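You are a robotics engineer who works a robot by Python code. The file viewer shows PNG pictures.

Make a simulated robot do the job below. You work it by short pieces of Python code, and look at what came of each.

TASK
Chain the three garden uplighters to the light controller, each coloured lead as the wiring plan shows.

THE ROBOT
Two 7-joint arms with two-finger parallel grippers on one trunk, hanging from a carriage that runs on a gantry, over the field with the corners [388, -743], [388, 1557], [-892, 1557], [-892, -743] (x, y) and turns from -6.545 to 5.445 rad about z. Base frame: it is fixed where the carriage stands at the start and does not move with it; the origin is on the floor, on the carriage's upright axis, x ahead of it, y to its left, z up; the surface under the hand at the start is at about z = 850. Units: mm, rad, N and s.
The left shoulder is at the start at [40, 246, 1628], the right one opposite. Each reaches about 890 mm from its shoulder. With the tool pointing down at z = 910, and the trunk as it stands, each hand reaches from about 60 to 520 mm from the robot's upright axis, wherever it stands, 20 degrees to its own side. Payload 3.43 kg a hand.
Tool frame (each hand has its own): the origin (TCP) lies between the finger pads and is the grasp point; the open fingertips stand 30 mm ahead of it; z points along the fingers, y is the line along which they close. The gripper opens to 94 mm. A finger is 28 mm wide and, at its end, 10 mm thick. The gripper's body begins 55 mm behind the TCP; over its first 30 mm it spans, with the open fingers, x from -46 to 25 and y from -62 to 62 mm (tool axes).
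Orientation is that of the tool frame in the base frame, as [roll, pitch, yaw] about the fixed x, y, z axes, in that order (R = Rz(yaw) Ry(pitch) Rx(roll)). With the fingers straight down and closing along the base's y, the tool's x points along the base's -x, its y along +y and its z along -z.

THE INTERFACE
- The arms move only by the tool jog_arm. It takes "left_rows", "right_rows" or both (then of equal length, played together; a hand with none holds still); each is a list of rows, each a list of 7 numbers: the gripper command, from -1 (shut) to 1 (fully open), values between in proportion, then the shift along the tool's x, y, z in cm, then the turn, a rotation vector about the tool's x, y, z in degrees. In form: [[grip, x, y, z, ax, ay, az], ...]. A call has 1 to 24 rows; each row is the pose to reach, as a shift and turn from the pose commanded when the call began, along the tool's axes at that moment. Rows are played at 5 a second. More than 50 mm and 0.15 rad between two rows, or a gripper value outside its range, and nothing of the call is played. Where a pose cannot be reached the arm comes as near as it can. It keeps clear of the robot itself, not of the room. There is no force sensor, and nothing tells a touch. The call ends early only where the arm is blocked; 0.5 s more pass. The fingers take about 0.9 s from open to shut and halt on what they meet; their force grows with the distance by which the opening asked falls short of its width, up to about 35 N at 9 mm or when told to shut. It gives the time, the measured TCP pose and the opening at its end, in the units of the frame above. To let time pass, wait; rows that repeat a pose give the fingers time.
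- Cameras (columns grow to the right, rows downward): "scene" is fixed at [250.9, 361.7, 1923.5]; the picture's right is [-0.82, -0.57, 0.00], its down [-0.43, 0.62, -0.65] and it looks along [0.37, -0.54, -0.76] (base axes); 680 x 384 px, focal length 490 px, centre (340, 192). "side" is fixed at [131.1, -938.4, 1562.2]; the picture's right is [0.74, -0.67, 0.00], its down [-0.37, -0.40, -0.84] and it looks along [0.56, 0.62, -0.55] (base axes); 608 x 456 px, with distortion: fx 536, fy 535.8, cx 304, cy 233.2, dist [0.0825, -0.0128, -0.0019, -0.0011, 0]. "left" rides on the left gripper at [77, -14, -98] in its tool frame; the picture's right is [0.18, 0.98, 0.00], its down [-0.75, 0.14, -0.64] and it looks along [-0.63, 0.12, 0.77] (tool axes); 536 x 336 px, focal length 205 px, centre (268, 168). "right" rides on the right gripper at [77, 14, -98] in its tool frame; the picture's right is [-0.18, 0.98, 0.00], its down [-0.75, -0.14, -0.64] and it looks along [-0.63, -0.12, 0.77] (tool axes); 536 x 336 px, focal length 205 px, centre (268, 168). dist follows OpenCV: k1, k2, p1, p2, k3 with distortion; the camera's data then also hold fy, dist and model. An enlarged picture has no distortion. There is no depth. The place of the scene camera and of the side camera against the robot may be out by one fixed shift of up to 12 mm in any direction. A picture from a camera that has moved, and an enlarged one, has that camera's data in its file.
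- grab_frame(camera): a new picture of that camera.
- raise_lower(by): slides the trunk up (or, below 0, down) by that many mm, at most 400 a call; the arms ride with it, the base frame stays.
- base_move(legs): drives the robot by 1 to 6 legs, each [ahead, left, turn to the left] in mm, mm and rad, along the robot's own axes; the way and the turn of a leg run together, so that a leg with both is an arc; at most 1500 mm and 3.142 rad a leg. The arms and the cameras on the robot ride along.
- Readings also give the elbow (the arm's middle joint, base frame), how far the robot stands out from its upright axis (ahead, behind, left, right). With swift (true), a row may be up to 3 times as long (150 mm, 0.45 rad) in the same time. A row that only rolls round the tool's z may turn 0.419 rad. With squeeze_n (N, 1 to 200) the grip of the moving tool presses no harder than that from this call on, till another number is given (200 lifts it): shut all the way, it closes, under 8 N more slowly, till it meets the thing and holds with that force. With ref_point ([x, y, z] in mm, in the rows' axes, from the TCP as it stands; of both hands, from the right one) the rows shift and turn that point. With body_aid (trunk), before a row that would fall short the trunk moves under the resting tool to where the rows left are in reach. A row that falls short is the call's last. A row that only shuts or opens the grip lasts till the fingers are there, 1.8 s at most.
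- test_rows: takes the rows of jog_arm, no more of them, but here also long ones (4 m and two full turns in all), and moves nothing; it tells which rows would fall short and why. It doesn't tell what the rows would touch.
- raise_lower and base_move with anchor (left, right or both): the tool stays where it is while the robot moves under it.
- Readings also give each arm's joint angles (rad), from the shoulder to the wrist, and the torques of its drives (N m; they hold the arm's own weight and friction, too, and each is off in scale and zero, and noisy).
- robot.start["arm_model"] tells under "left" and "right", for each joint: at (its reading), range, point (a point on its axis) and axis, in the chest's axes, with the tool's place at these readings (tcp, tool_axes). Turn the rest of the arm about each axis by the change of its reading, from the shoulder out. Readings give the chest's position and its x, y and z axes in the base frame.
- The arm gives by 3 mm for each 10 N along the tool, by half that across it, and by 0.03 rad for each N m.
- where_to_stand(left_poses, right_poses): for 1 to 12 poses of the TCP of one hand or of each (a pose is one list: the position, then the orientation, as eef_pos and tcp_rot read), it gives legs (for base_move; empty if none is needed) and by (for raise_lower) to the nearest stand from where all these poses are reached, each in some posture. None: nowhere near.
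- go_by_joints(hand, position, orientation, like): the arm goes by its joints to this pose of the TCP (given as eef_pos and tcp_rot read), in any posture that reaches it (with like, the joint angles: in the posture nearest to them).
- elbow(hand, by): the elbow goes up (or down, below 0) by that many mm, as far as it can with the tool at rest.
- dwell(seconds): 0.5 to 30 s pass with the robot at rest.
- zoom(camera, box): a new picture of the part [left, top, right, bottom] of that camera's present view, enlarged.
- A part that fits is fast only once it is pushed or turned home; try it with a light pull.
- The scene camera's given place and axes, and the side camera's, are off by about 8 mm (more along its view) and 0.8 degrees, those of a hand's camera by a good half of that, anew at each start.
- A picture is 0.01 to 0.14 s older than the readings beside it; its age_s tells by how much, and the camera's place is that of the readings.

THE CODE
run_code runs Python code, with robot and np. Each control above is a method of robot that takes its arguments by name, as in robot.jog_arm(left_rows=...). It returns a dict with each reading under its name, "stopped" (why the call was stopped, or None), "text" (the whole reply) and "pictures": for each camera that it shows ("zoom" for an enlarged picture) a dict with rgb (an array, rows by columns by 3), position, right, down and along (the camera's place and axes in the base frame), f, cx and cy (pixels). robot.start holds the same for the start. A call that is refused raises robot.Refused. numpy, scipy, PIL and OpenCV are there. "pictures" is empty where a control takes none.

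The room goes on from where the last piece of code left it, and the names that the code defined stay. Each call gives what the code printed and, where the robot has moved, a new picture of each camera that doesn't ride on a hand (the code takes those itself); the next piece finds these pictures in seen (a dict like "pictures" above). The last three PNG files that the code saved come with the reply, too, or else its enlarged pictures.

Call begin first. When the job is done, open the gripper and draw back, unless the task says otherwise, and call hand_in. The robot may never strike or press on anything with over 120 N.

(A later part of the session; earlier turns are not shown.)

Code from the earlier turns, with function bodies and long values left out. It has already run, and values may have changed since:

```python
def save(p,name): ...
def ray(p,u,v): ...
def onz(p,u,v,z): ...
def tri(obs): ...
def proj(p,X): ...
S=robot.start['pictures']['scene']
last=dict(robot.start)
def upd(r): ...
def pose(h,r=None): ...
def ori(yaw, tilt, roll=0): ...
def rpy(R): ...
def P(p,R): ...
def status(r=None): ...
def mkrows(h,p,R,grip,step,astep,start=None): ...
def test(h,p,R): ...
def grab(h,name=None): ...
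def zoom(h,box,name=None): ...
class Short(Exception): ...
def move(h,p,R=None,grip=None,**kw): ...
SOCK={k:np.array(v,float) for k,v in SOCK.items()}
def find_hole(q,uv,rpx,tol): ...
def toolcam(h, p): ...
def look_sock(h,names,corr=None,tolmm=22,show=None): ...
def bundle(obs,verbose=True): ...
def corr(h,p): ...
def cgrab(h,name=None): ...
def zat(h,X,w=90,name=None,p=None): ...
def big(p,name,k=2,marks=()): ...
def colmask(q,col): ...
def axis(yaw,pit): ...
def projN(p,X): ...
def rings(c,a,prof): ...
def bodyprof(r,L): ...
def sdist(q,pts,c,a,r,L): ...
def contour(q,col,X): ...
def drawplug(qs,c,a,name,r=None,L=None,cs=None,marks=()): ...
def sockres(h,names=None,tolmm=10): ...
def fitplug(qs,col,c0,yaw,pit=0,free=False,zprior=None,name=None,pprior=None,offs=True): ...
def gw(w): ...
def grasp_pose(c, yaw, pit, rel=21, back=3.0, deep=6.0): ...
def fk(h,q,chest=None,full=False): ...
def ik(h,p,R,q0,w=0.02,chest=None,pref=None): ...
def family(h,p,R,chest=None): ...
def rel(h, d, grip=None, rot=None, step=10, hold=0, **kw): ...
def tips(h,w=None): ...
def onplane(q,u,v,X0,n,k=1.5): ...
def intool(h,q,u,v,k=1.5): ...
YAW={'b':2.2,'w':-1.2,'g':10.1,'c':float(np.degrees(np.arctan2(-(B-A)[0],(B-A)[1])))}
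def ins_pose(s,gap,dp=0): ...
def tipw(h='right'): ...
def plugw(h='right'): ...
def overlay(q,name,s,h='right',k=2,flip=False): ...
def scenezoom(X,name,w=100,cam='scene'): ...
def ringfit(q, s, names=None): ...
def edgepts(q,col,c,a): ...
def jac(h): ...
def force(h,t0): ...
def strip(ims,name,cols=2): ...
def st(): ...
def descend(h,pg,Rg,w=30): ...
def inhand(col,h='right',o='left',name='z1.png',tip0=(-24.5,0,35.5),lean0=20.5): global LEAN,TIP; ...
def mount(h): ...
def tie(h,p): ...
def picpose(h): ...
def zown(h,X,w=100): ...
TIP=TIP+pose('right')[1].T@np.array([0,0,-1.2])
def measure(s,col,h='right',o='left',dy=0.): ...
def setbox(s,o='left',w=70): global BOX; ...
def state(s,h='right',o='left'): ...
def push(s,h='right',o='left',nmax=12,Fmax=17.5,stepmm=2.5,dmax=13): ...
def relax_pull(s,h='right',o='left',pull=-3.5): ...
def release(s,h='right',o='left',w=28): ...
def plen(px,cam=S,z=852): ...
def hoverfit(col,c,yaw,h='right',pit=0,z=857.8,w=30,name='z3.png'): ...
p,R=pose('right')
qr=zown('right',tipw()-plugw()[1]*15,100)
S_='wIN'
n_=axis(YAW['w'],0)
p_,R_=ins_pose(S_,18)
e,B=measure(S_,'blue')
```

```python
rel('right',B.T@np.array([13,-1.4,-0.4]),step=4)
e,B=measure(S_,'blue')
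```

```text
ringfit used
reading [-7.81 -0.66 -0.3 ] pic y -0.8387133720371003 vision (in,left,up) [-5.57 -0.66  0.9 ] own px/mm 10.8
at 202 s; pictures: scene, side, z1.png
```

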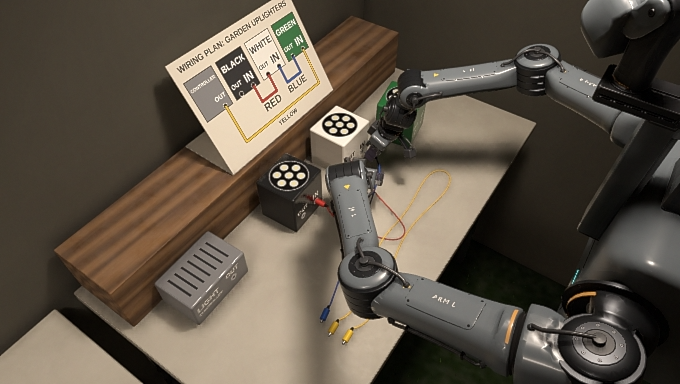

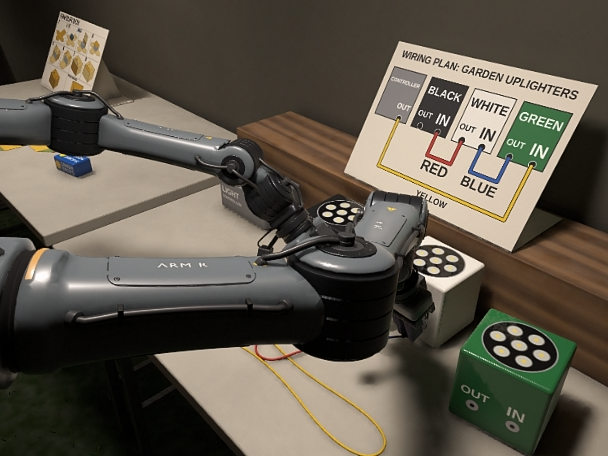

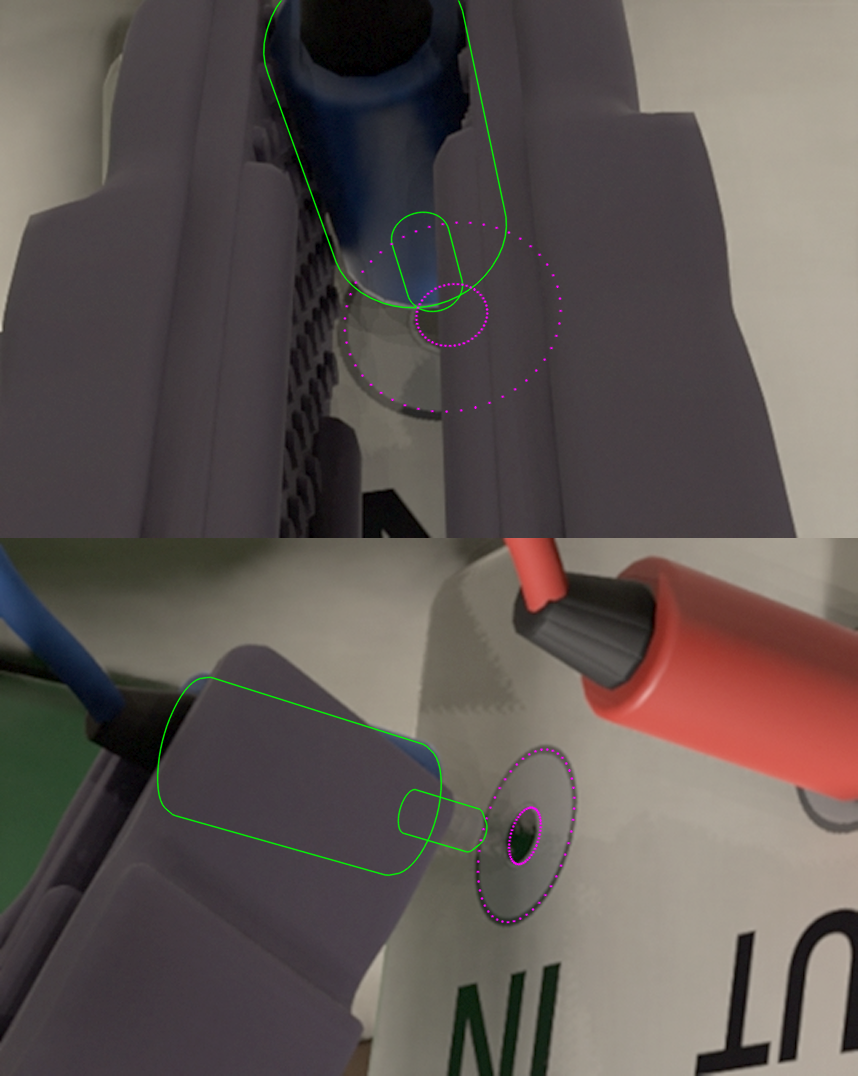

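```python
setbox(S_); ims=[]
rel('right',n_*3+[0,0,-0.3]); tq0=np.array(last['right_joint torques']); state(S_)
e,F=push(S_)
strip(ims[:1]+ims[2:3]+ims[-4:],'z1.png')
qr=zown('right',tipw()-n_*8,100); overlay(qr,'z2.png',S_,k=1.5)
```

```text
tip [-2.39 -1.51  0.5 ] F [0. 0. 0.] w 13.3
tip [ 0.28 -0.36  0.3 ] F [-0.55 -0.24  0.56] w 13.3
tip [ 2.99 -0.9  -0.1 ] F [ 0.6  -0.9   0.78] w 13.3
tip [ 2.64 -0.71 -1.27] F [ 2.6  -1.18  0.3 ] w 13.3
tip [ 4.65 -0.08 -0.48] F [ 4.02 -1.42  0.2 ] w 13.3
tip [5.27 0.31 0.82] F [ 8.76 -2.13 -2.01] w 13.3
tip [ 8.01 -0.84 -0.19] F [ 9.33 -0.82 -0.92] w 13.3
tip [ 9.5  -0.01 -0.29] F [ 7.55 -1.91  1.24] w 13.3
tip [ 9.62 -0.01 -0.25] F [13.44 -1.69 -3.45] w 13.3
tip [ 9.51  0.07 -0.43] F [19.77 -2.08 -6.26] w 13.3
at 209 s; pictures: scene, side, z1.png, z2.png
```

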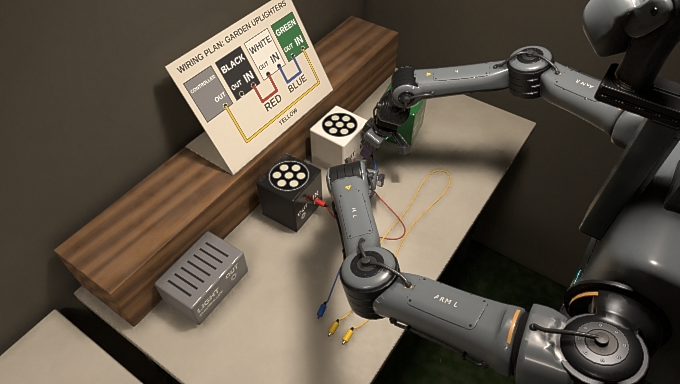

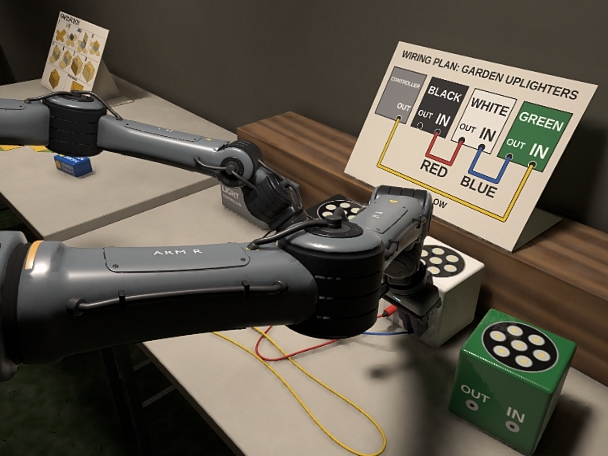

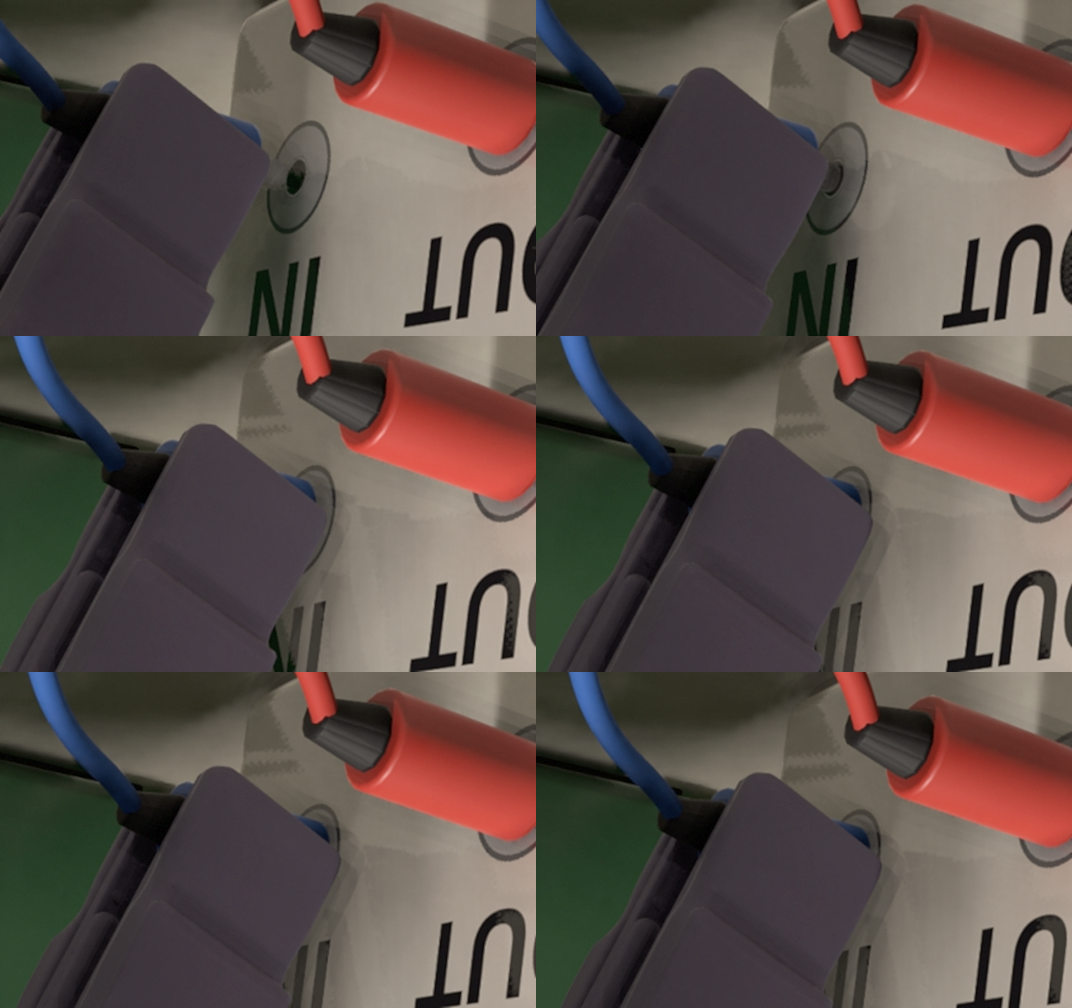

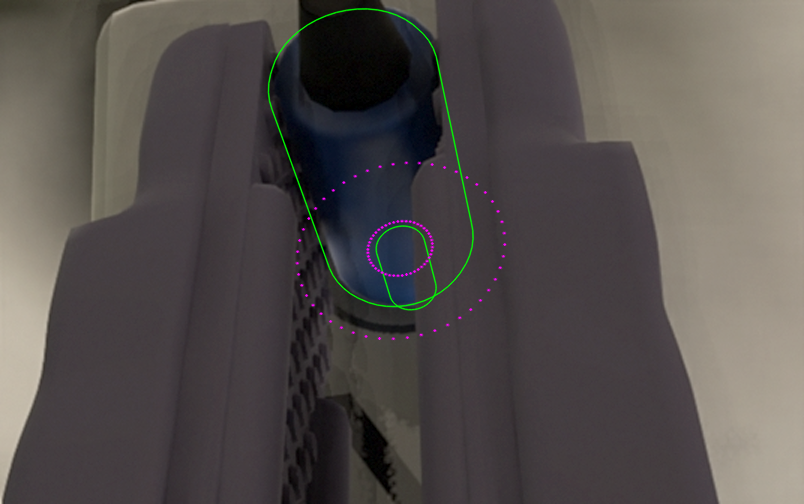

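```python
ims=[]
e=relax_pull(S_)
if e[0]>8: release(S_)
strip(ims[1:],'z1.png')
ql=zat('left',SOCK[S_]+[-15,20,0],100); big(ql,'z2.png',1.5)
move('left',[620,-180,1030],ori(-50,45)); move('left',[560,40,1010],ori(-30,45))
z=scenezoom([620,-280,880],'z3.png',260)
```

```text
tip [ 9.54  0.09 -0.32] F [ 7.36 -1.21 -1.5 ] w 13.3
tip [ 9.45  0.08 -0.19] F [-6.26 -0.61  4.09] w 13.3
tip [ 9.45 -0.02 -0.19] F [-3.21 -0.44 -0.01] w 13.3
tip [ 9.47  0.02 -0.2 ] F [0.04 0.33 0.97] w 13.3
move err left [-1.2 -2.4 -3.3] 0.24158444565279455
at 220 s; pictures: scene, side, z1.png, z2.png, z3.png
```

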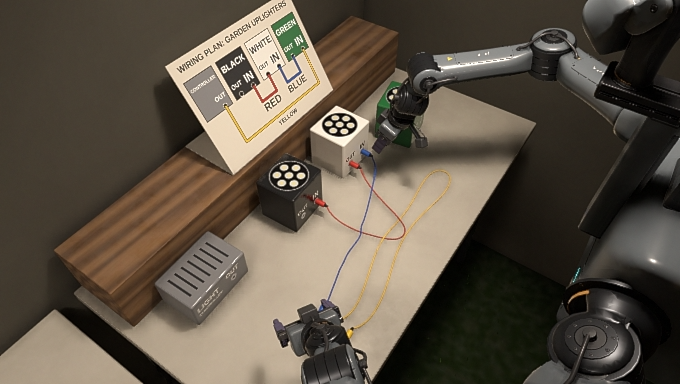

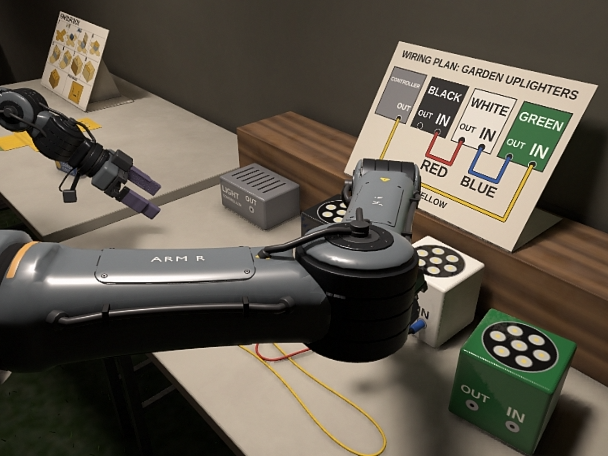

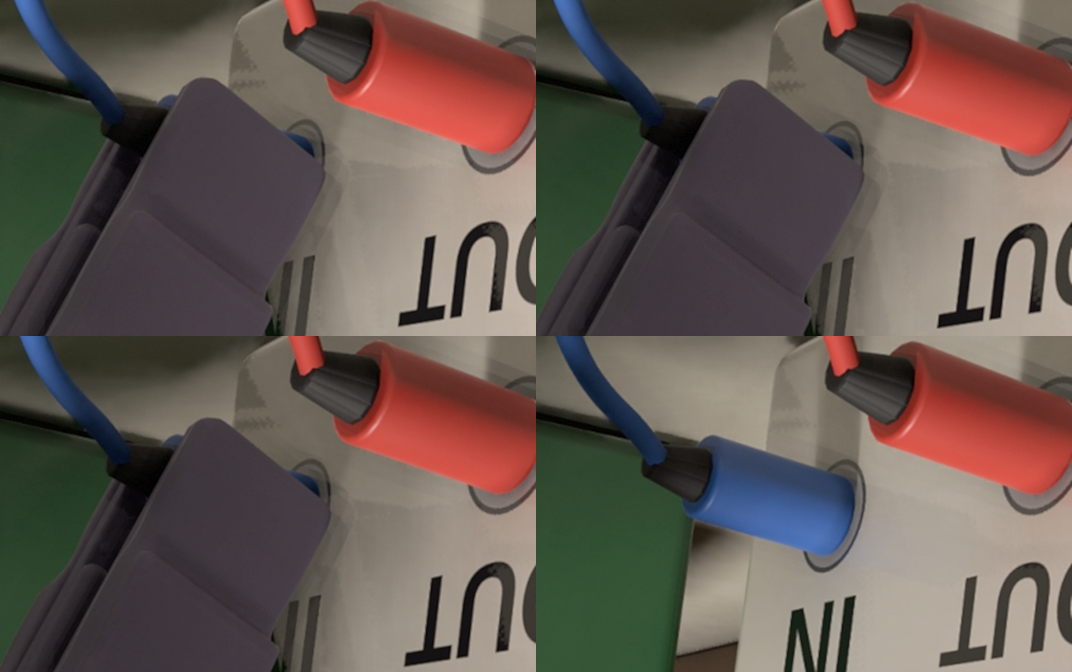

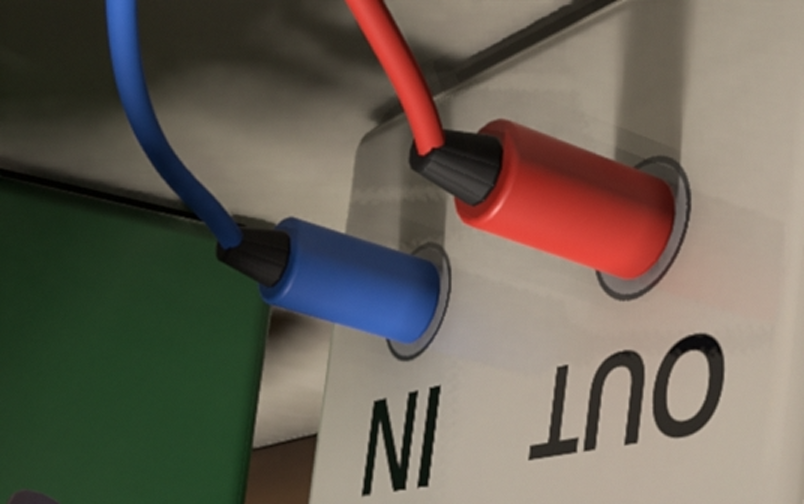

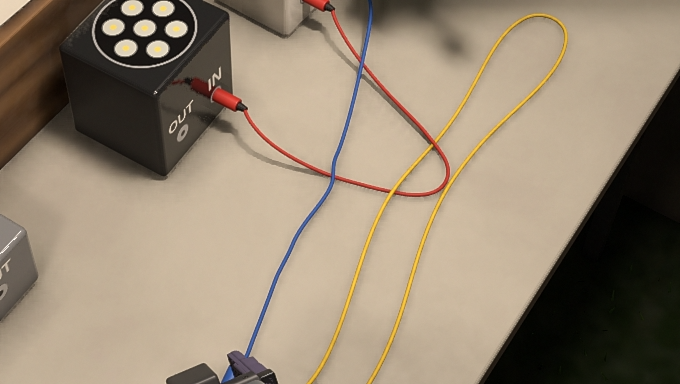

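```python
move('right',[640,-440,1020],ori(20,21))
r=upd(robot.base_move(legs=[[0,130,0]]))
move('right',[600,-130,1000],ori(80,18)); 
move('left',[520,90,975],ori(-35,45)); status()
c0=onz(S,322,310,858)+[-5,10,0]; print(c0)
pr=cgrab('right'); big(pr,'z1.png',1.5,marks=[c0])
qr=zat('right',c0,100); ql=zat('left',c0,90)
x=fitplug([qr,ql],'blue',c0,105,0,name='z2.png'); print(x)
```

```text
move err right [ 0.9 -0.8 -2.5] 0.23686544132178947 
move err right [1.2 1.6 0.6] 0.16692159927124522 
move err left [-2.3 -0.5  0.3] 0.34944293530859905 
left [522.3  90.5 974.7] w 94.0 q [ 1.04  1.31 -1.55  2.24 -0.38 -0.47  1.44] elb [ 221.8  433.6 1248. ]
right [ 599.1 -131.1  999.8] w 28.6 q [ 1.55  0.34 -1.71  1.52 -1.11  0.05  1.37] elb [ 447.3 -460.2 1298.4]
base [76.4, -134.9, 0.0] chest [77.6, -131.0, 1308.5] t 227.8 stopped None
[591.05 -52.44 858.  ]
[592.39 -53.95 859.22  99.05  -3.96   7.5   28.     0.75  -0.77   0.78
   0.57]
at 228 s; pictures: scene, side, z1.png, z2.png
```

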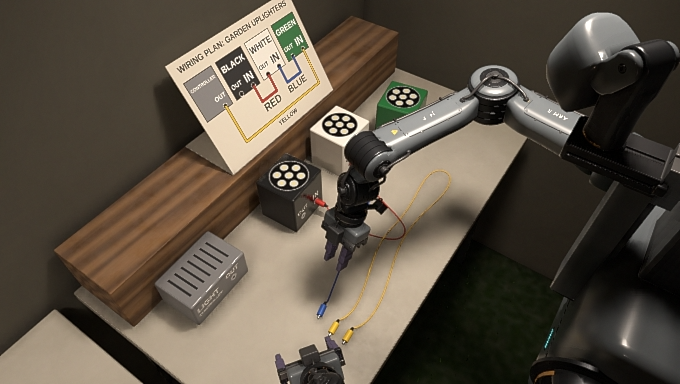

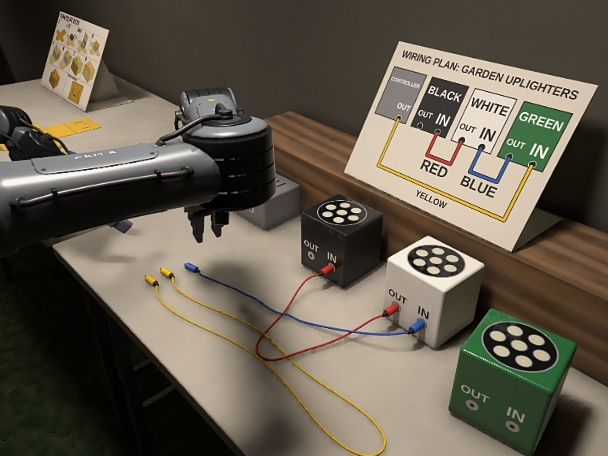

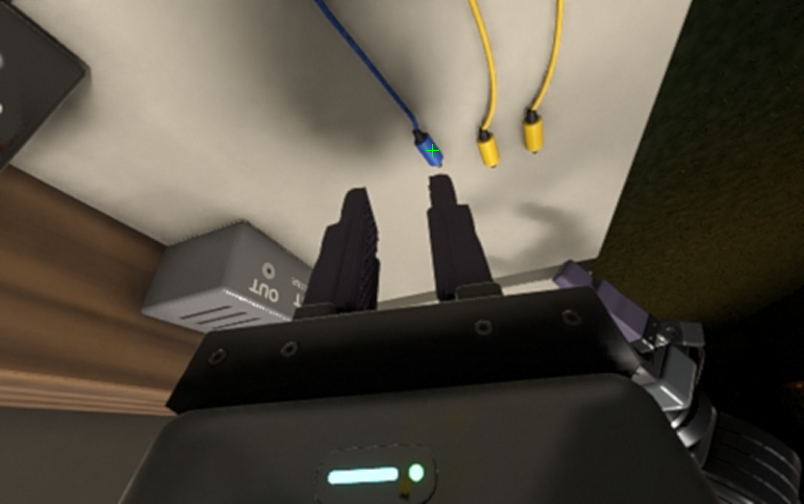

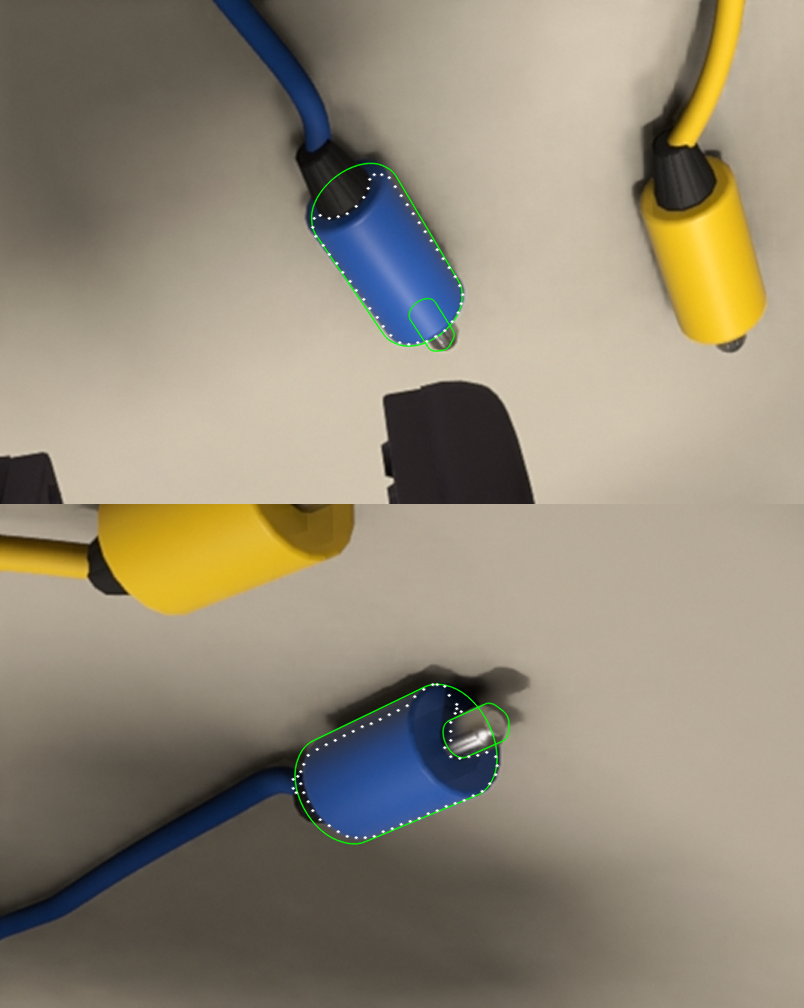

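```python
x=hoverfit('blue',[592.4,-54],99)
t=test('left',[490,-20,950],ori(-15,45)); print(t)
if 'every row' in t: move('left',[490,-20,950],ori(-15,45))
status()
c0=[592.4,-54,858]
qr=zat('right',c0,100); ql=zat('left',c0,90)
x=fitplug([qr,ql],'blue',c0,99,0,name='z1.png'); print(x)
```

```text
fit [592.45 -53.42 857.71 102.15  -0.19]
every row is in reach
move err left [1.7 1.  2.9] 0.13100928709102738 
left [488.3 -21.  947.1] w 94.0 q [ 0.89  0.89 -1.6   2.27 -0.26 -1.18  1.66] elb [ 301.7  359.2 1168.3]
right [592.2 -53.2 935. ] w 29.5 q [ 1.44  0.09 -1.81  1.2  -0.99  0.17  1.  ] elb [ 452.7 -377.6 1265.7]
base [76.4, -134.9, 0.0] chest [78.2, -131.7, 1316.4] t 230.7 stopped None
[592.44 -52.37 858.07 102.32   0.63   7.5   28.     0.1   -0.02   0.5
  -0.19]
at 231 s; pictures: scene, side, z3.png, z1.png
```

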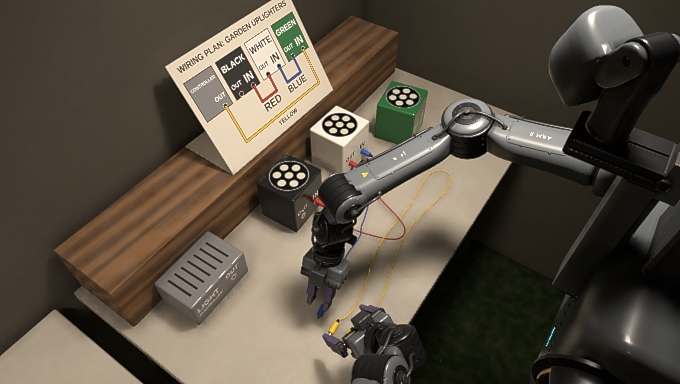

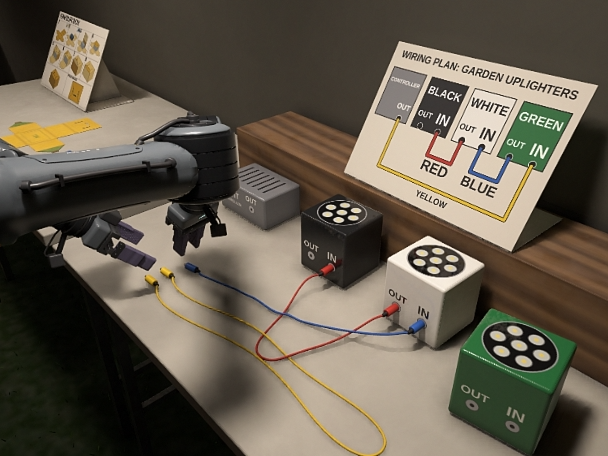

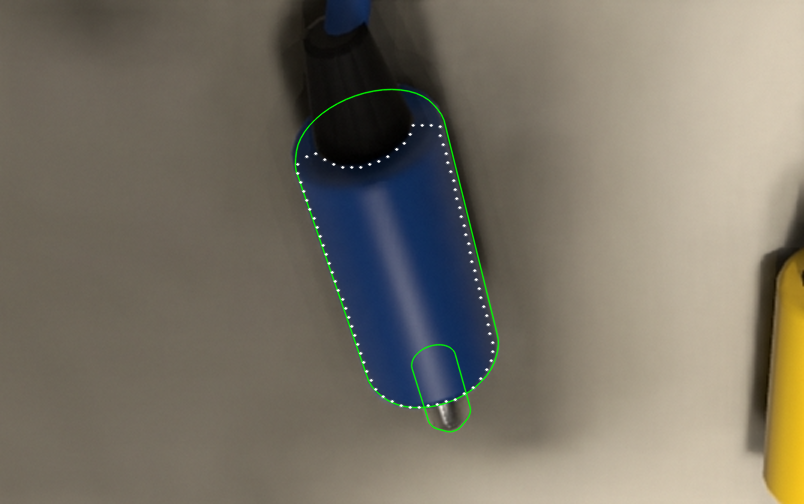

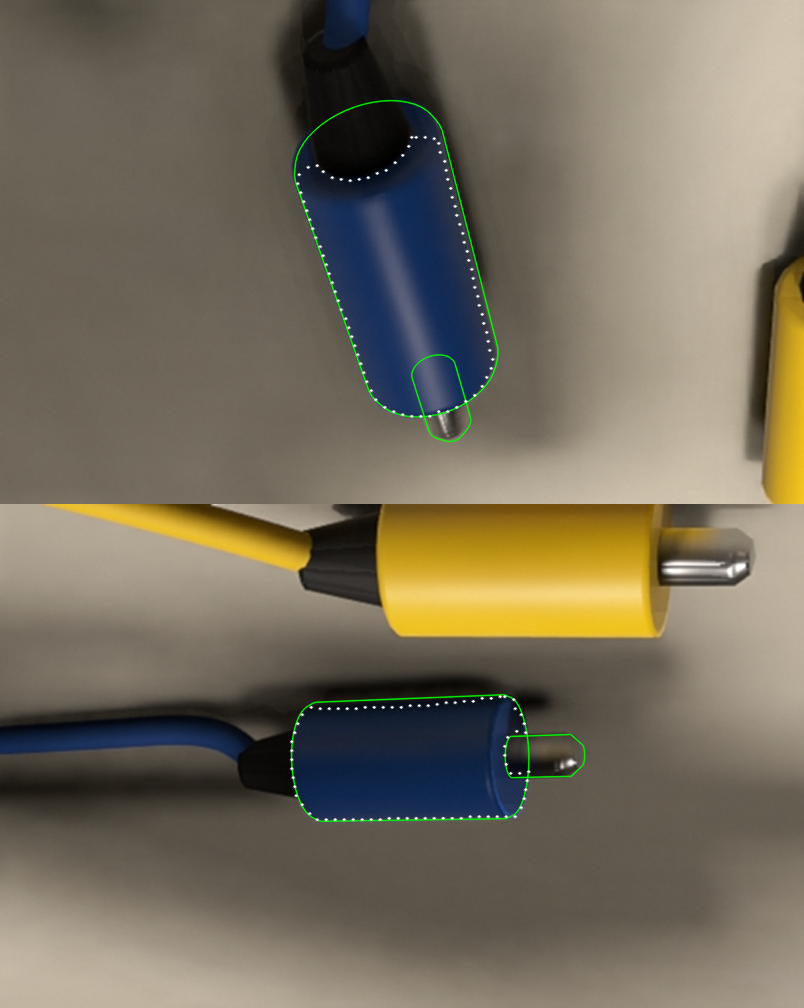

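```python
cb=[592.4,-52.9,858.6]
pg,Rg=grasp_pose(cb,102.2,0,rel=20.5,deep=6.0,back=3)
descend('right',pg,Rg)
qr=zat('right',cb,110); big(qr,'z1.png',1.5)
ql=zat('left',np.array(cb)+[0,0,6],90); big(ql,'z2.png',1.5,marks=tips('right'))
```

```text
err [ 0.53 -0.37 -1.  ] F [-0.54 -0.97  0.89] lowest 851.587797459969
at 234 s; pictures: scene, side, z1.png, z2.png
```

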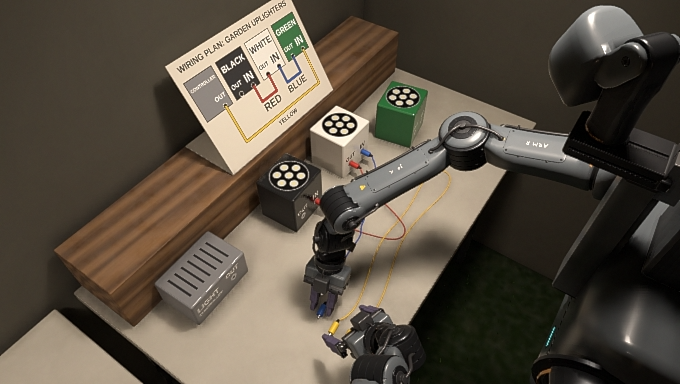

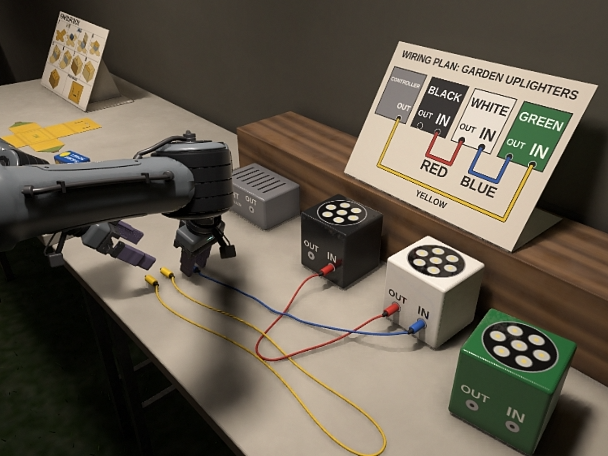

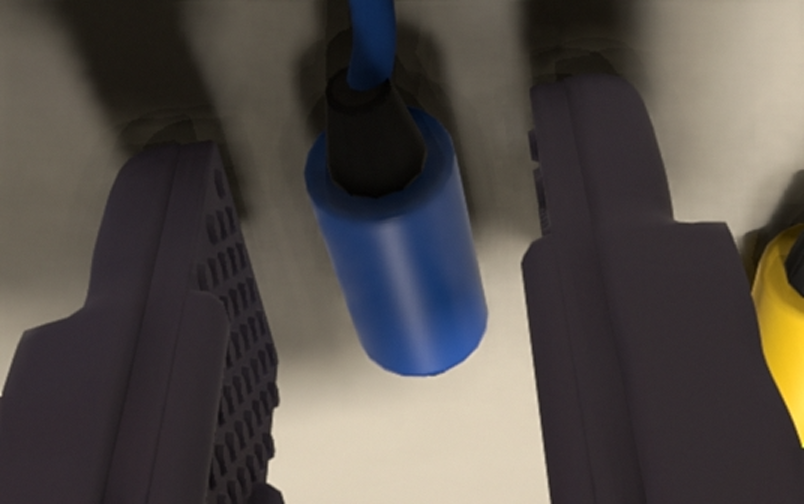

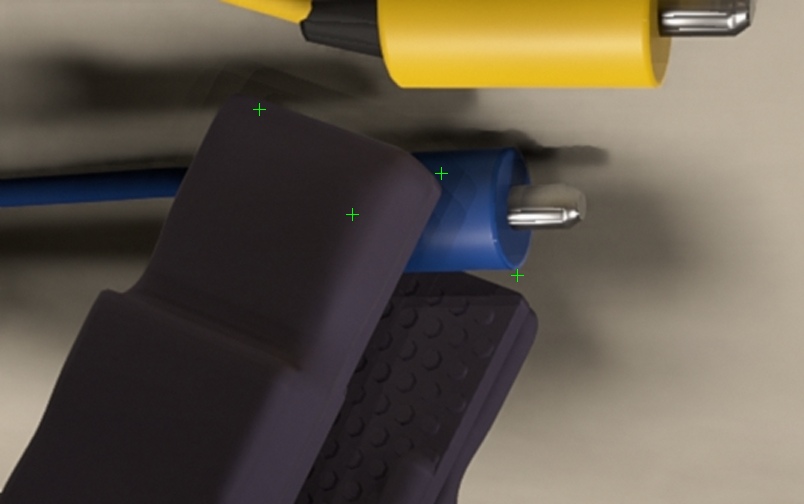

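```python
rel('right',axis(102.2,0)*0.6+[0,0,-1.4]); rel('right',[0,0,0],grip=-1,hold=2); print(last['right_grip_width'])
rel('right',[2,-8,40],step=8); print(last['right_grip_width'])
p,R=pose('right'); move('right',p+[12,-5,5],ori(75,20.5),step=10)
ql=inhand('blue')
qr=zown('right',tipw()-plugw()[1]*15,100); overlay(qr,'z2.png',[],k=1.5)
```

```text
13.3
13.3
TIP [-25.29   0.    36.  ] LEAN 20.687490883691098
at 238 s; pictures: scene, side, z1.png, z2.png
```

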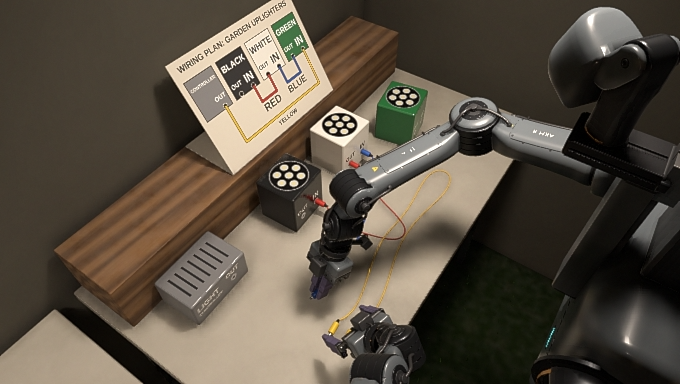

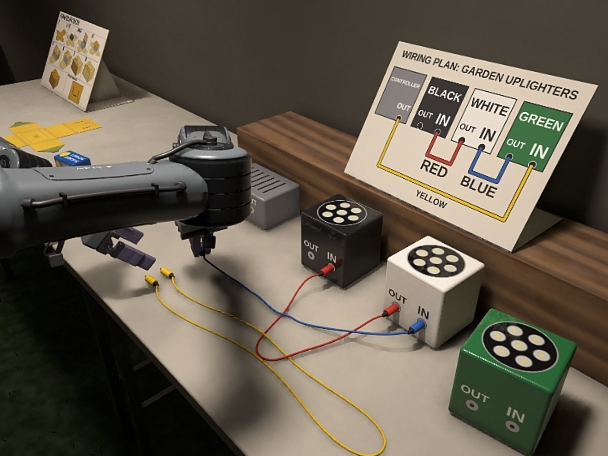

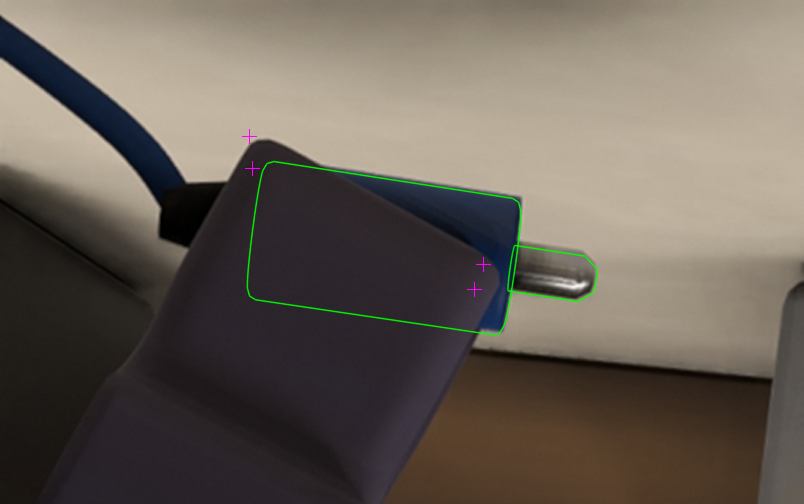

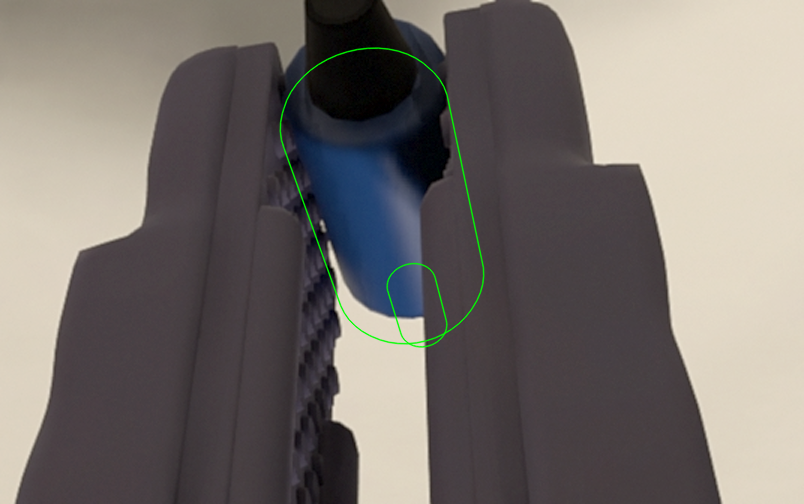

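```python
TIP=TIP+pose('right')[1].T@(-1.7*plugw()[1]+[0,0,-1.9]); print(TIP)
qr=zown('right',tipw()-plugw()[1]*15,100); overlay(qr,'z2.png',[],k=1.5)
move('left',[540,110,1010],ori(-30,45))
move('right',[615,-170,1040],ori(50,21),step=20)
move('right',[620,-280,1130],ori(25,25),step=20)
r=upd(robot.base_move(legs=[[0,-290,0]])); status()
move('right',[560,-700,1090],ori(12,25),step=15)
z=scenezoom([640,-520,900],'z1.png',200)
```

```text
[-23.03  -0.01  37.18]
move err left [-1.1 -0.2 -2.1] 0.16588748328437306 
left [ 540.9 -178.8 1011.9] w 94.0 q [ 1.02  1.33 -1.42  2.24 -0.5  -0.48  1.57] elb [ 214.9  147.4 1262.7]
right [ 619.2 -570.4 1129. ] w 13.3 q [ 1.73  0.73 -1.6   1.89 -1.28 -0.15  2.29] elb [ 384.1 -870.7 1358.8]
base [77.4, -416.6, -0.003] chest [76.7, -419.8, 1318.9] t 246.3 stopped None
at 249 s; pictures: scene, side, z2.png, z1.png
```

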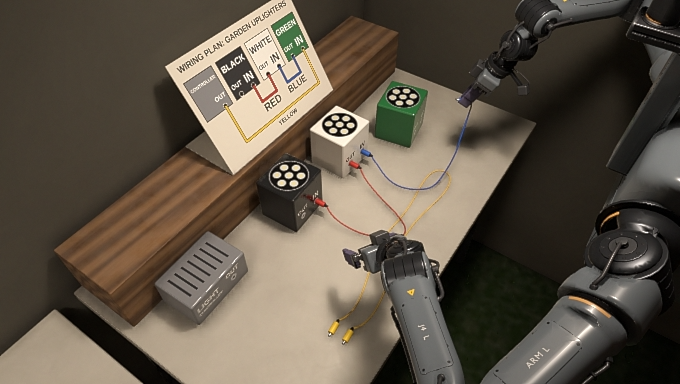

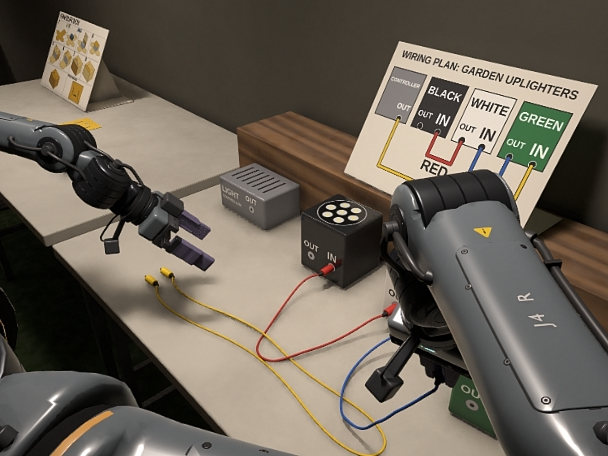

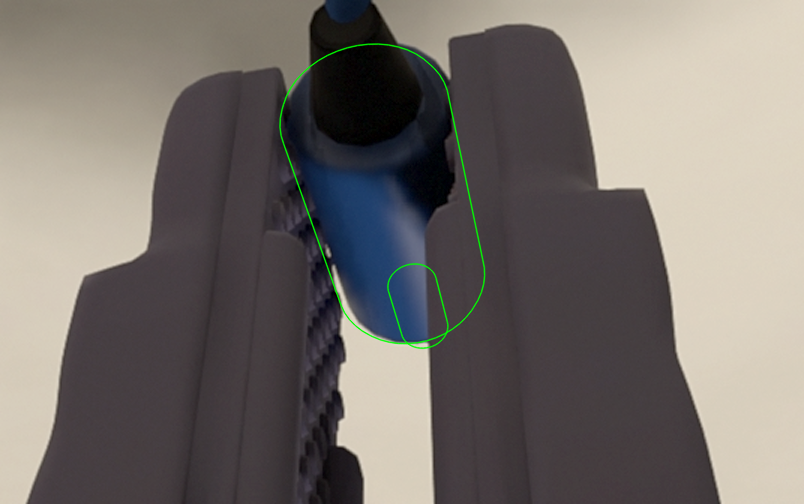

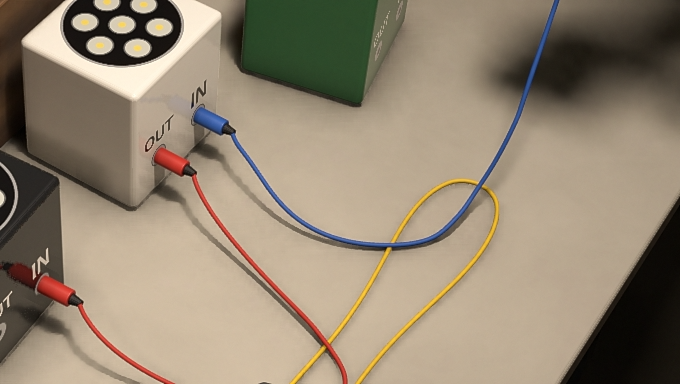

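```python
print('wall',onz(S,478,243,0),onz(S,575,290,0))
S_='gOUT'; n_=axis(YAW['g'],0)
p_,R_=ins_pose(S_,18);print(p_)
move('right',p_+[-50,-5,50],R_,step=15); move('right',p_+[-15,0,0],R_,step=12); move('right',p_,R_,step=10)
move('left',[570,-380,1000],ori(-50,45)); move('left',[605,-560,940],ori(-60,52)); status()
print(sockres('left',['gOUT','gIN']))
e,B=measure(S_,'blue')
```

```text
wall [  469.1  -1106.15     0.  ] [   12.03 -1116.99     0.  ]
[ 642.32 -693.73  922.1 ]
move err right [-2.28  0.27  0.3 ] 0.552801857292362 
move err left [-1.7 -1.5 -2.5] 0.3558190628341868 
left [ 606.7 -558.5  942.5] w 94.0 q [ 1.04  0.29 -1.52  1.51 -0.42 -0.39  1.23] elb [ 406.4 -107.1 1146.3]
right [ 641.9 -694.5  923.1] w 13.3 q [ 1.43  0.85 -1.81  1.63 -0.91 -0.3   2.1 ] elb [ 358.6 -901.9 1273.3]
base [77.4, -417.1, -0.003] chest [77.0, -419.0, 1313.5] t 257.8 stopped None
{'gOUT': array([-1.1 , -0.86,  0.37]), 'gIN': array([-1.27, -0.81,  0.32])}
reading [-18.44  -0.57   1.13] pic y -0.30693993564173105 vision (in,left,up) [-17.13  -0.57   1.03] own px/mm 10.2
at 258 s; pictures: scene, side, z1.png
```

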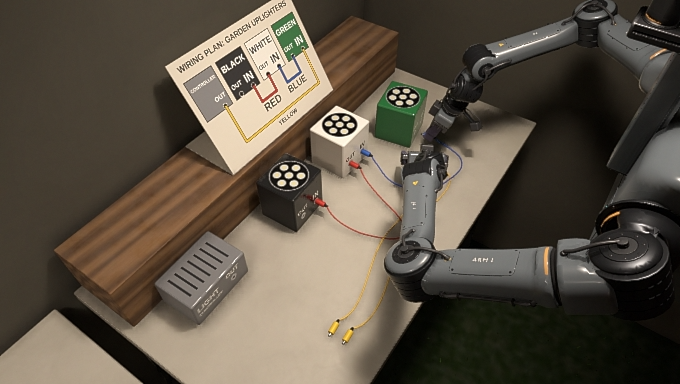

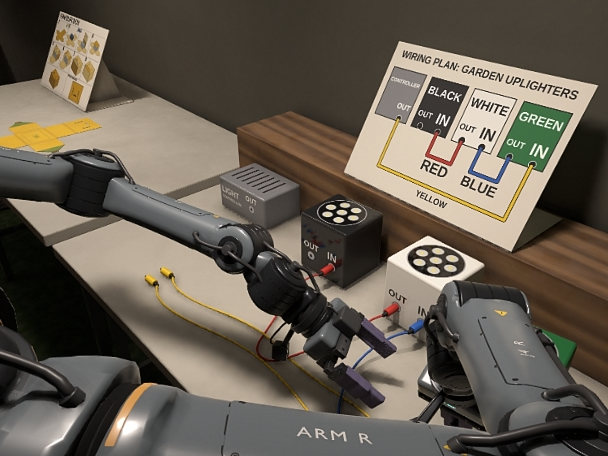

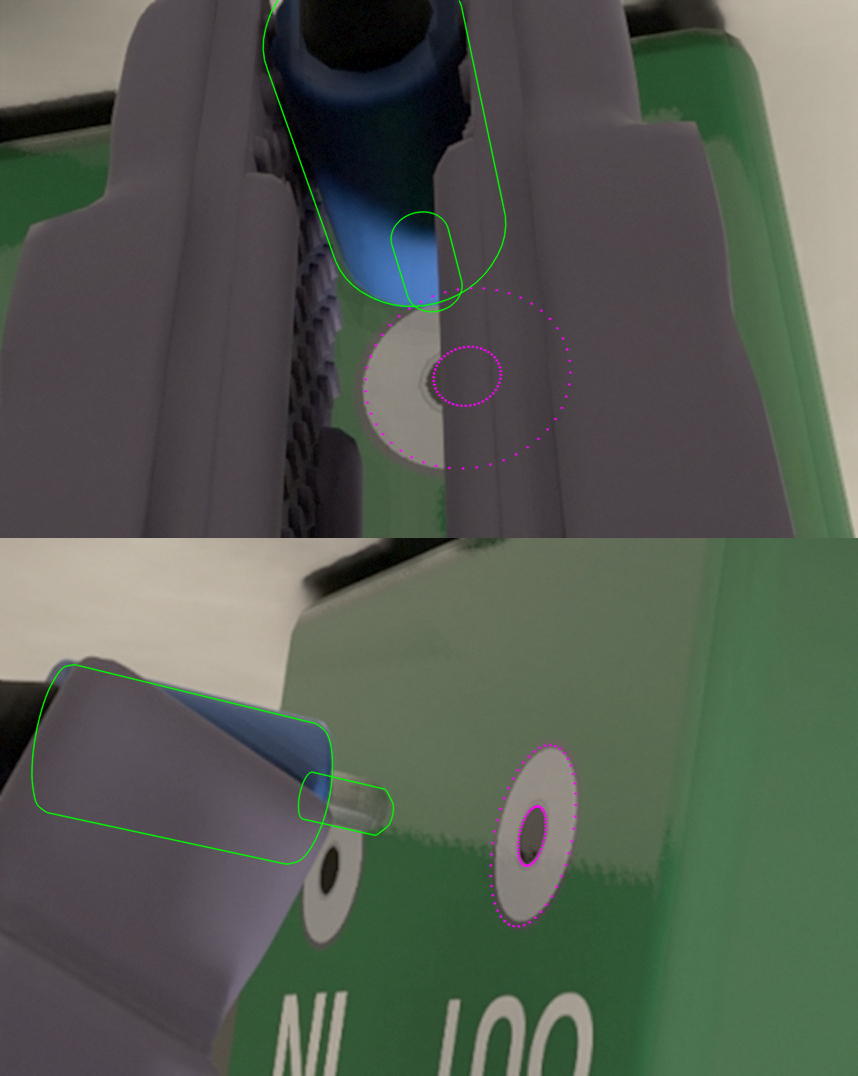

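```python
rel('right',B.T@np.array([12.5,-0.1,-0.6]),step=4)
e,B=measure(S_,'blue')
```

```text
reading [-3.63 -1.78 -0.87] pic y -1.2713985615823724 vision (in,left,up) [-3.73 -1.78 -0.32] own px/mm 11.0
at 259 s; pictures: scene, side, z1.png
```

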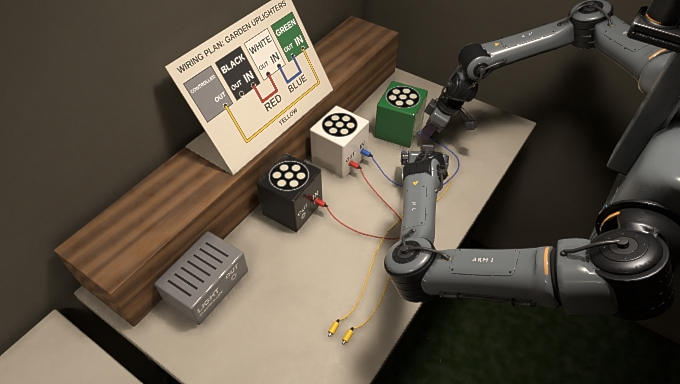

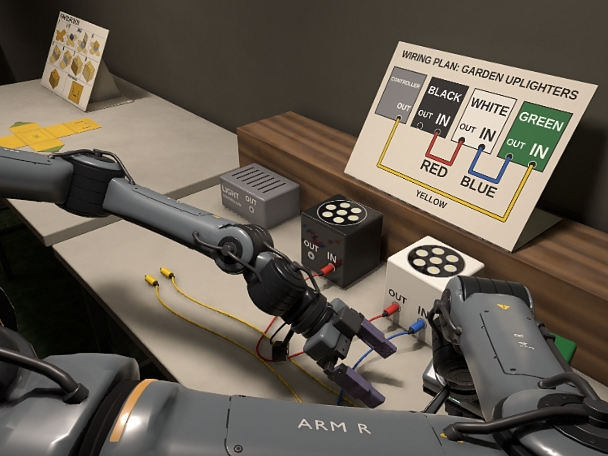

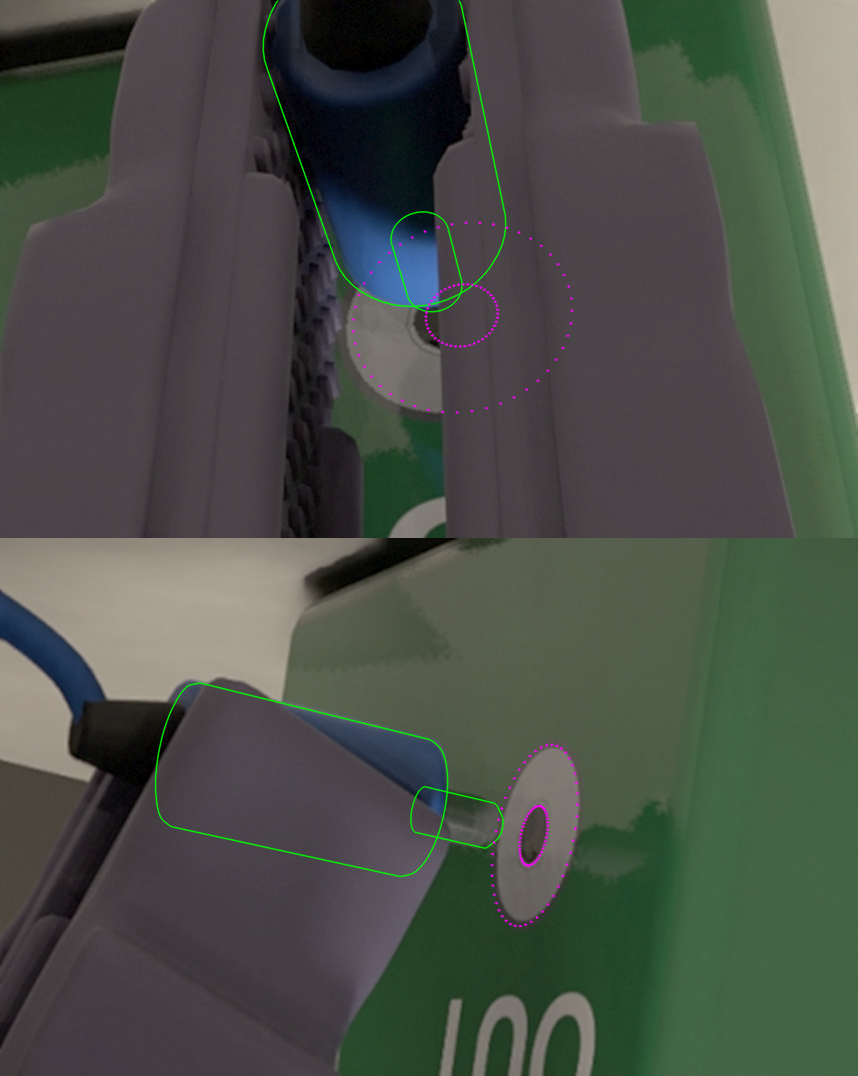

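```python
setbox(S_); ims=[]
rel('right',B.T@np.array([1.5,0.5,0.4])); tq0=np.array(last['right_joint torques']); state(S_)
e,F=push(S_)
strip(ims[:1]+ims[2:3]+ims[-4:],'z1.png')
qr=zown('right',tipw()-n_*8,100); overlay(qr,'z2.png',S_,k=1.5)
```

```text
tip [-1.81  0.43  0.03] F [0. 0. 0.] w 13.3
tip [-2.03  1.49  0.43] F [0.55 0.03 0.67] w 13.3
tip [ 0.61  0.08 -0.17] F [0.98 1.52 2.24] w 13.3
tip [ 3.04 -0.32  0.32] F [2.54 1.17 2.78] w 13.3
tip [ 3.65 -1.34  0.22] F [ 5.86  2.25 -0.83] w 13.3
tip [ 4.65 -0.87 -0.58] F [ 8.05  1.14 -1.19] w 13.3
tip [ 6.43 -0.65 -0.85] F [11.14  0.03 -2.78] w 13.3
tip [ 9.91 -0.02  0.15] F [ 9.45  0.19 -0.76] w 13.3
tip [10.44  0.09  0.05] F [11.99  0.27 -3.15] w 13.3
tip [ 9.98 -0.19  0.42] F [16.75  0.33 -2.65] w 13.3
tip [ 9.96 -0.12  0.24] F [20.63 -0.1  -4.93] w 13.3
at 266 s; pictures: scene, side, z1.png, z2.png
```

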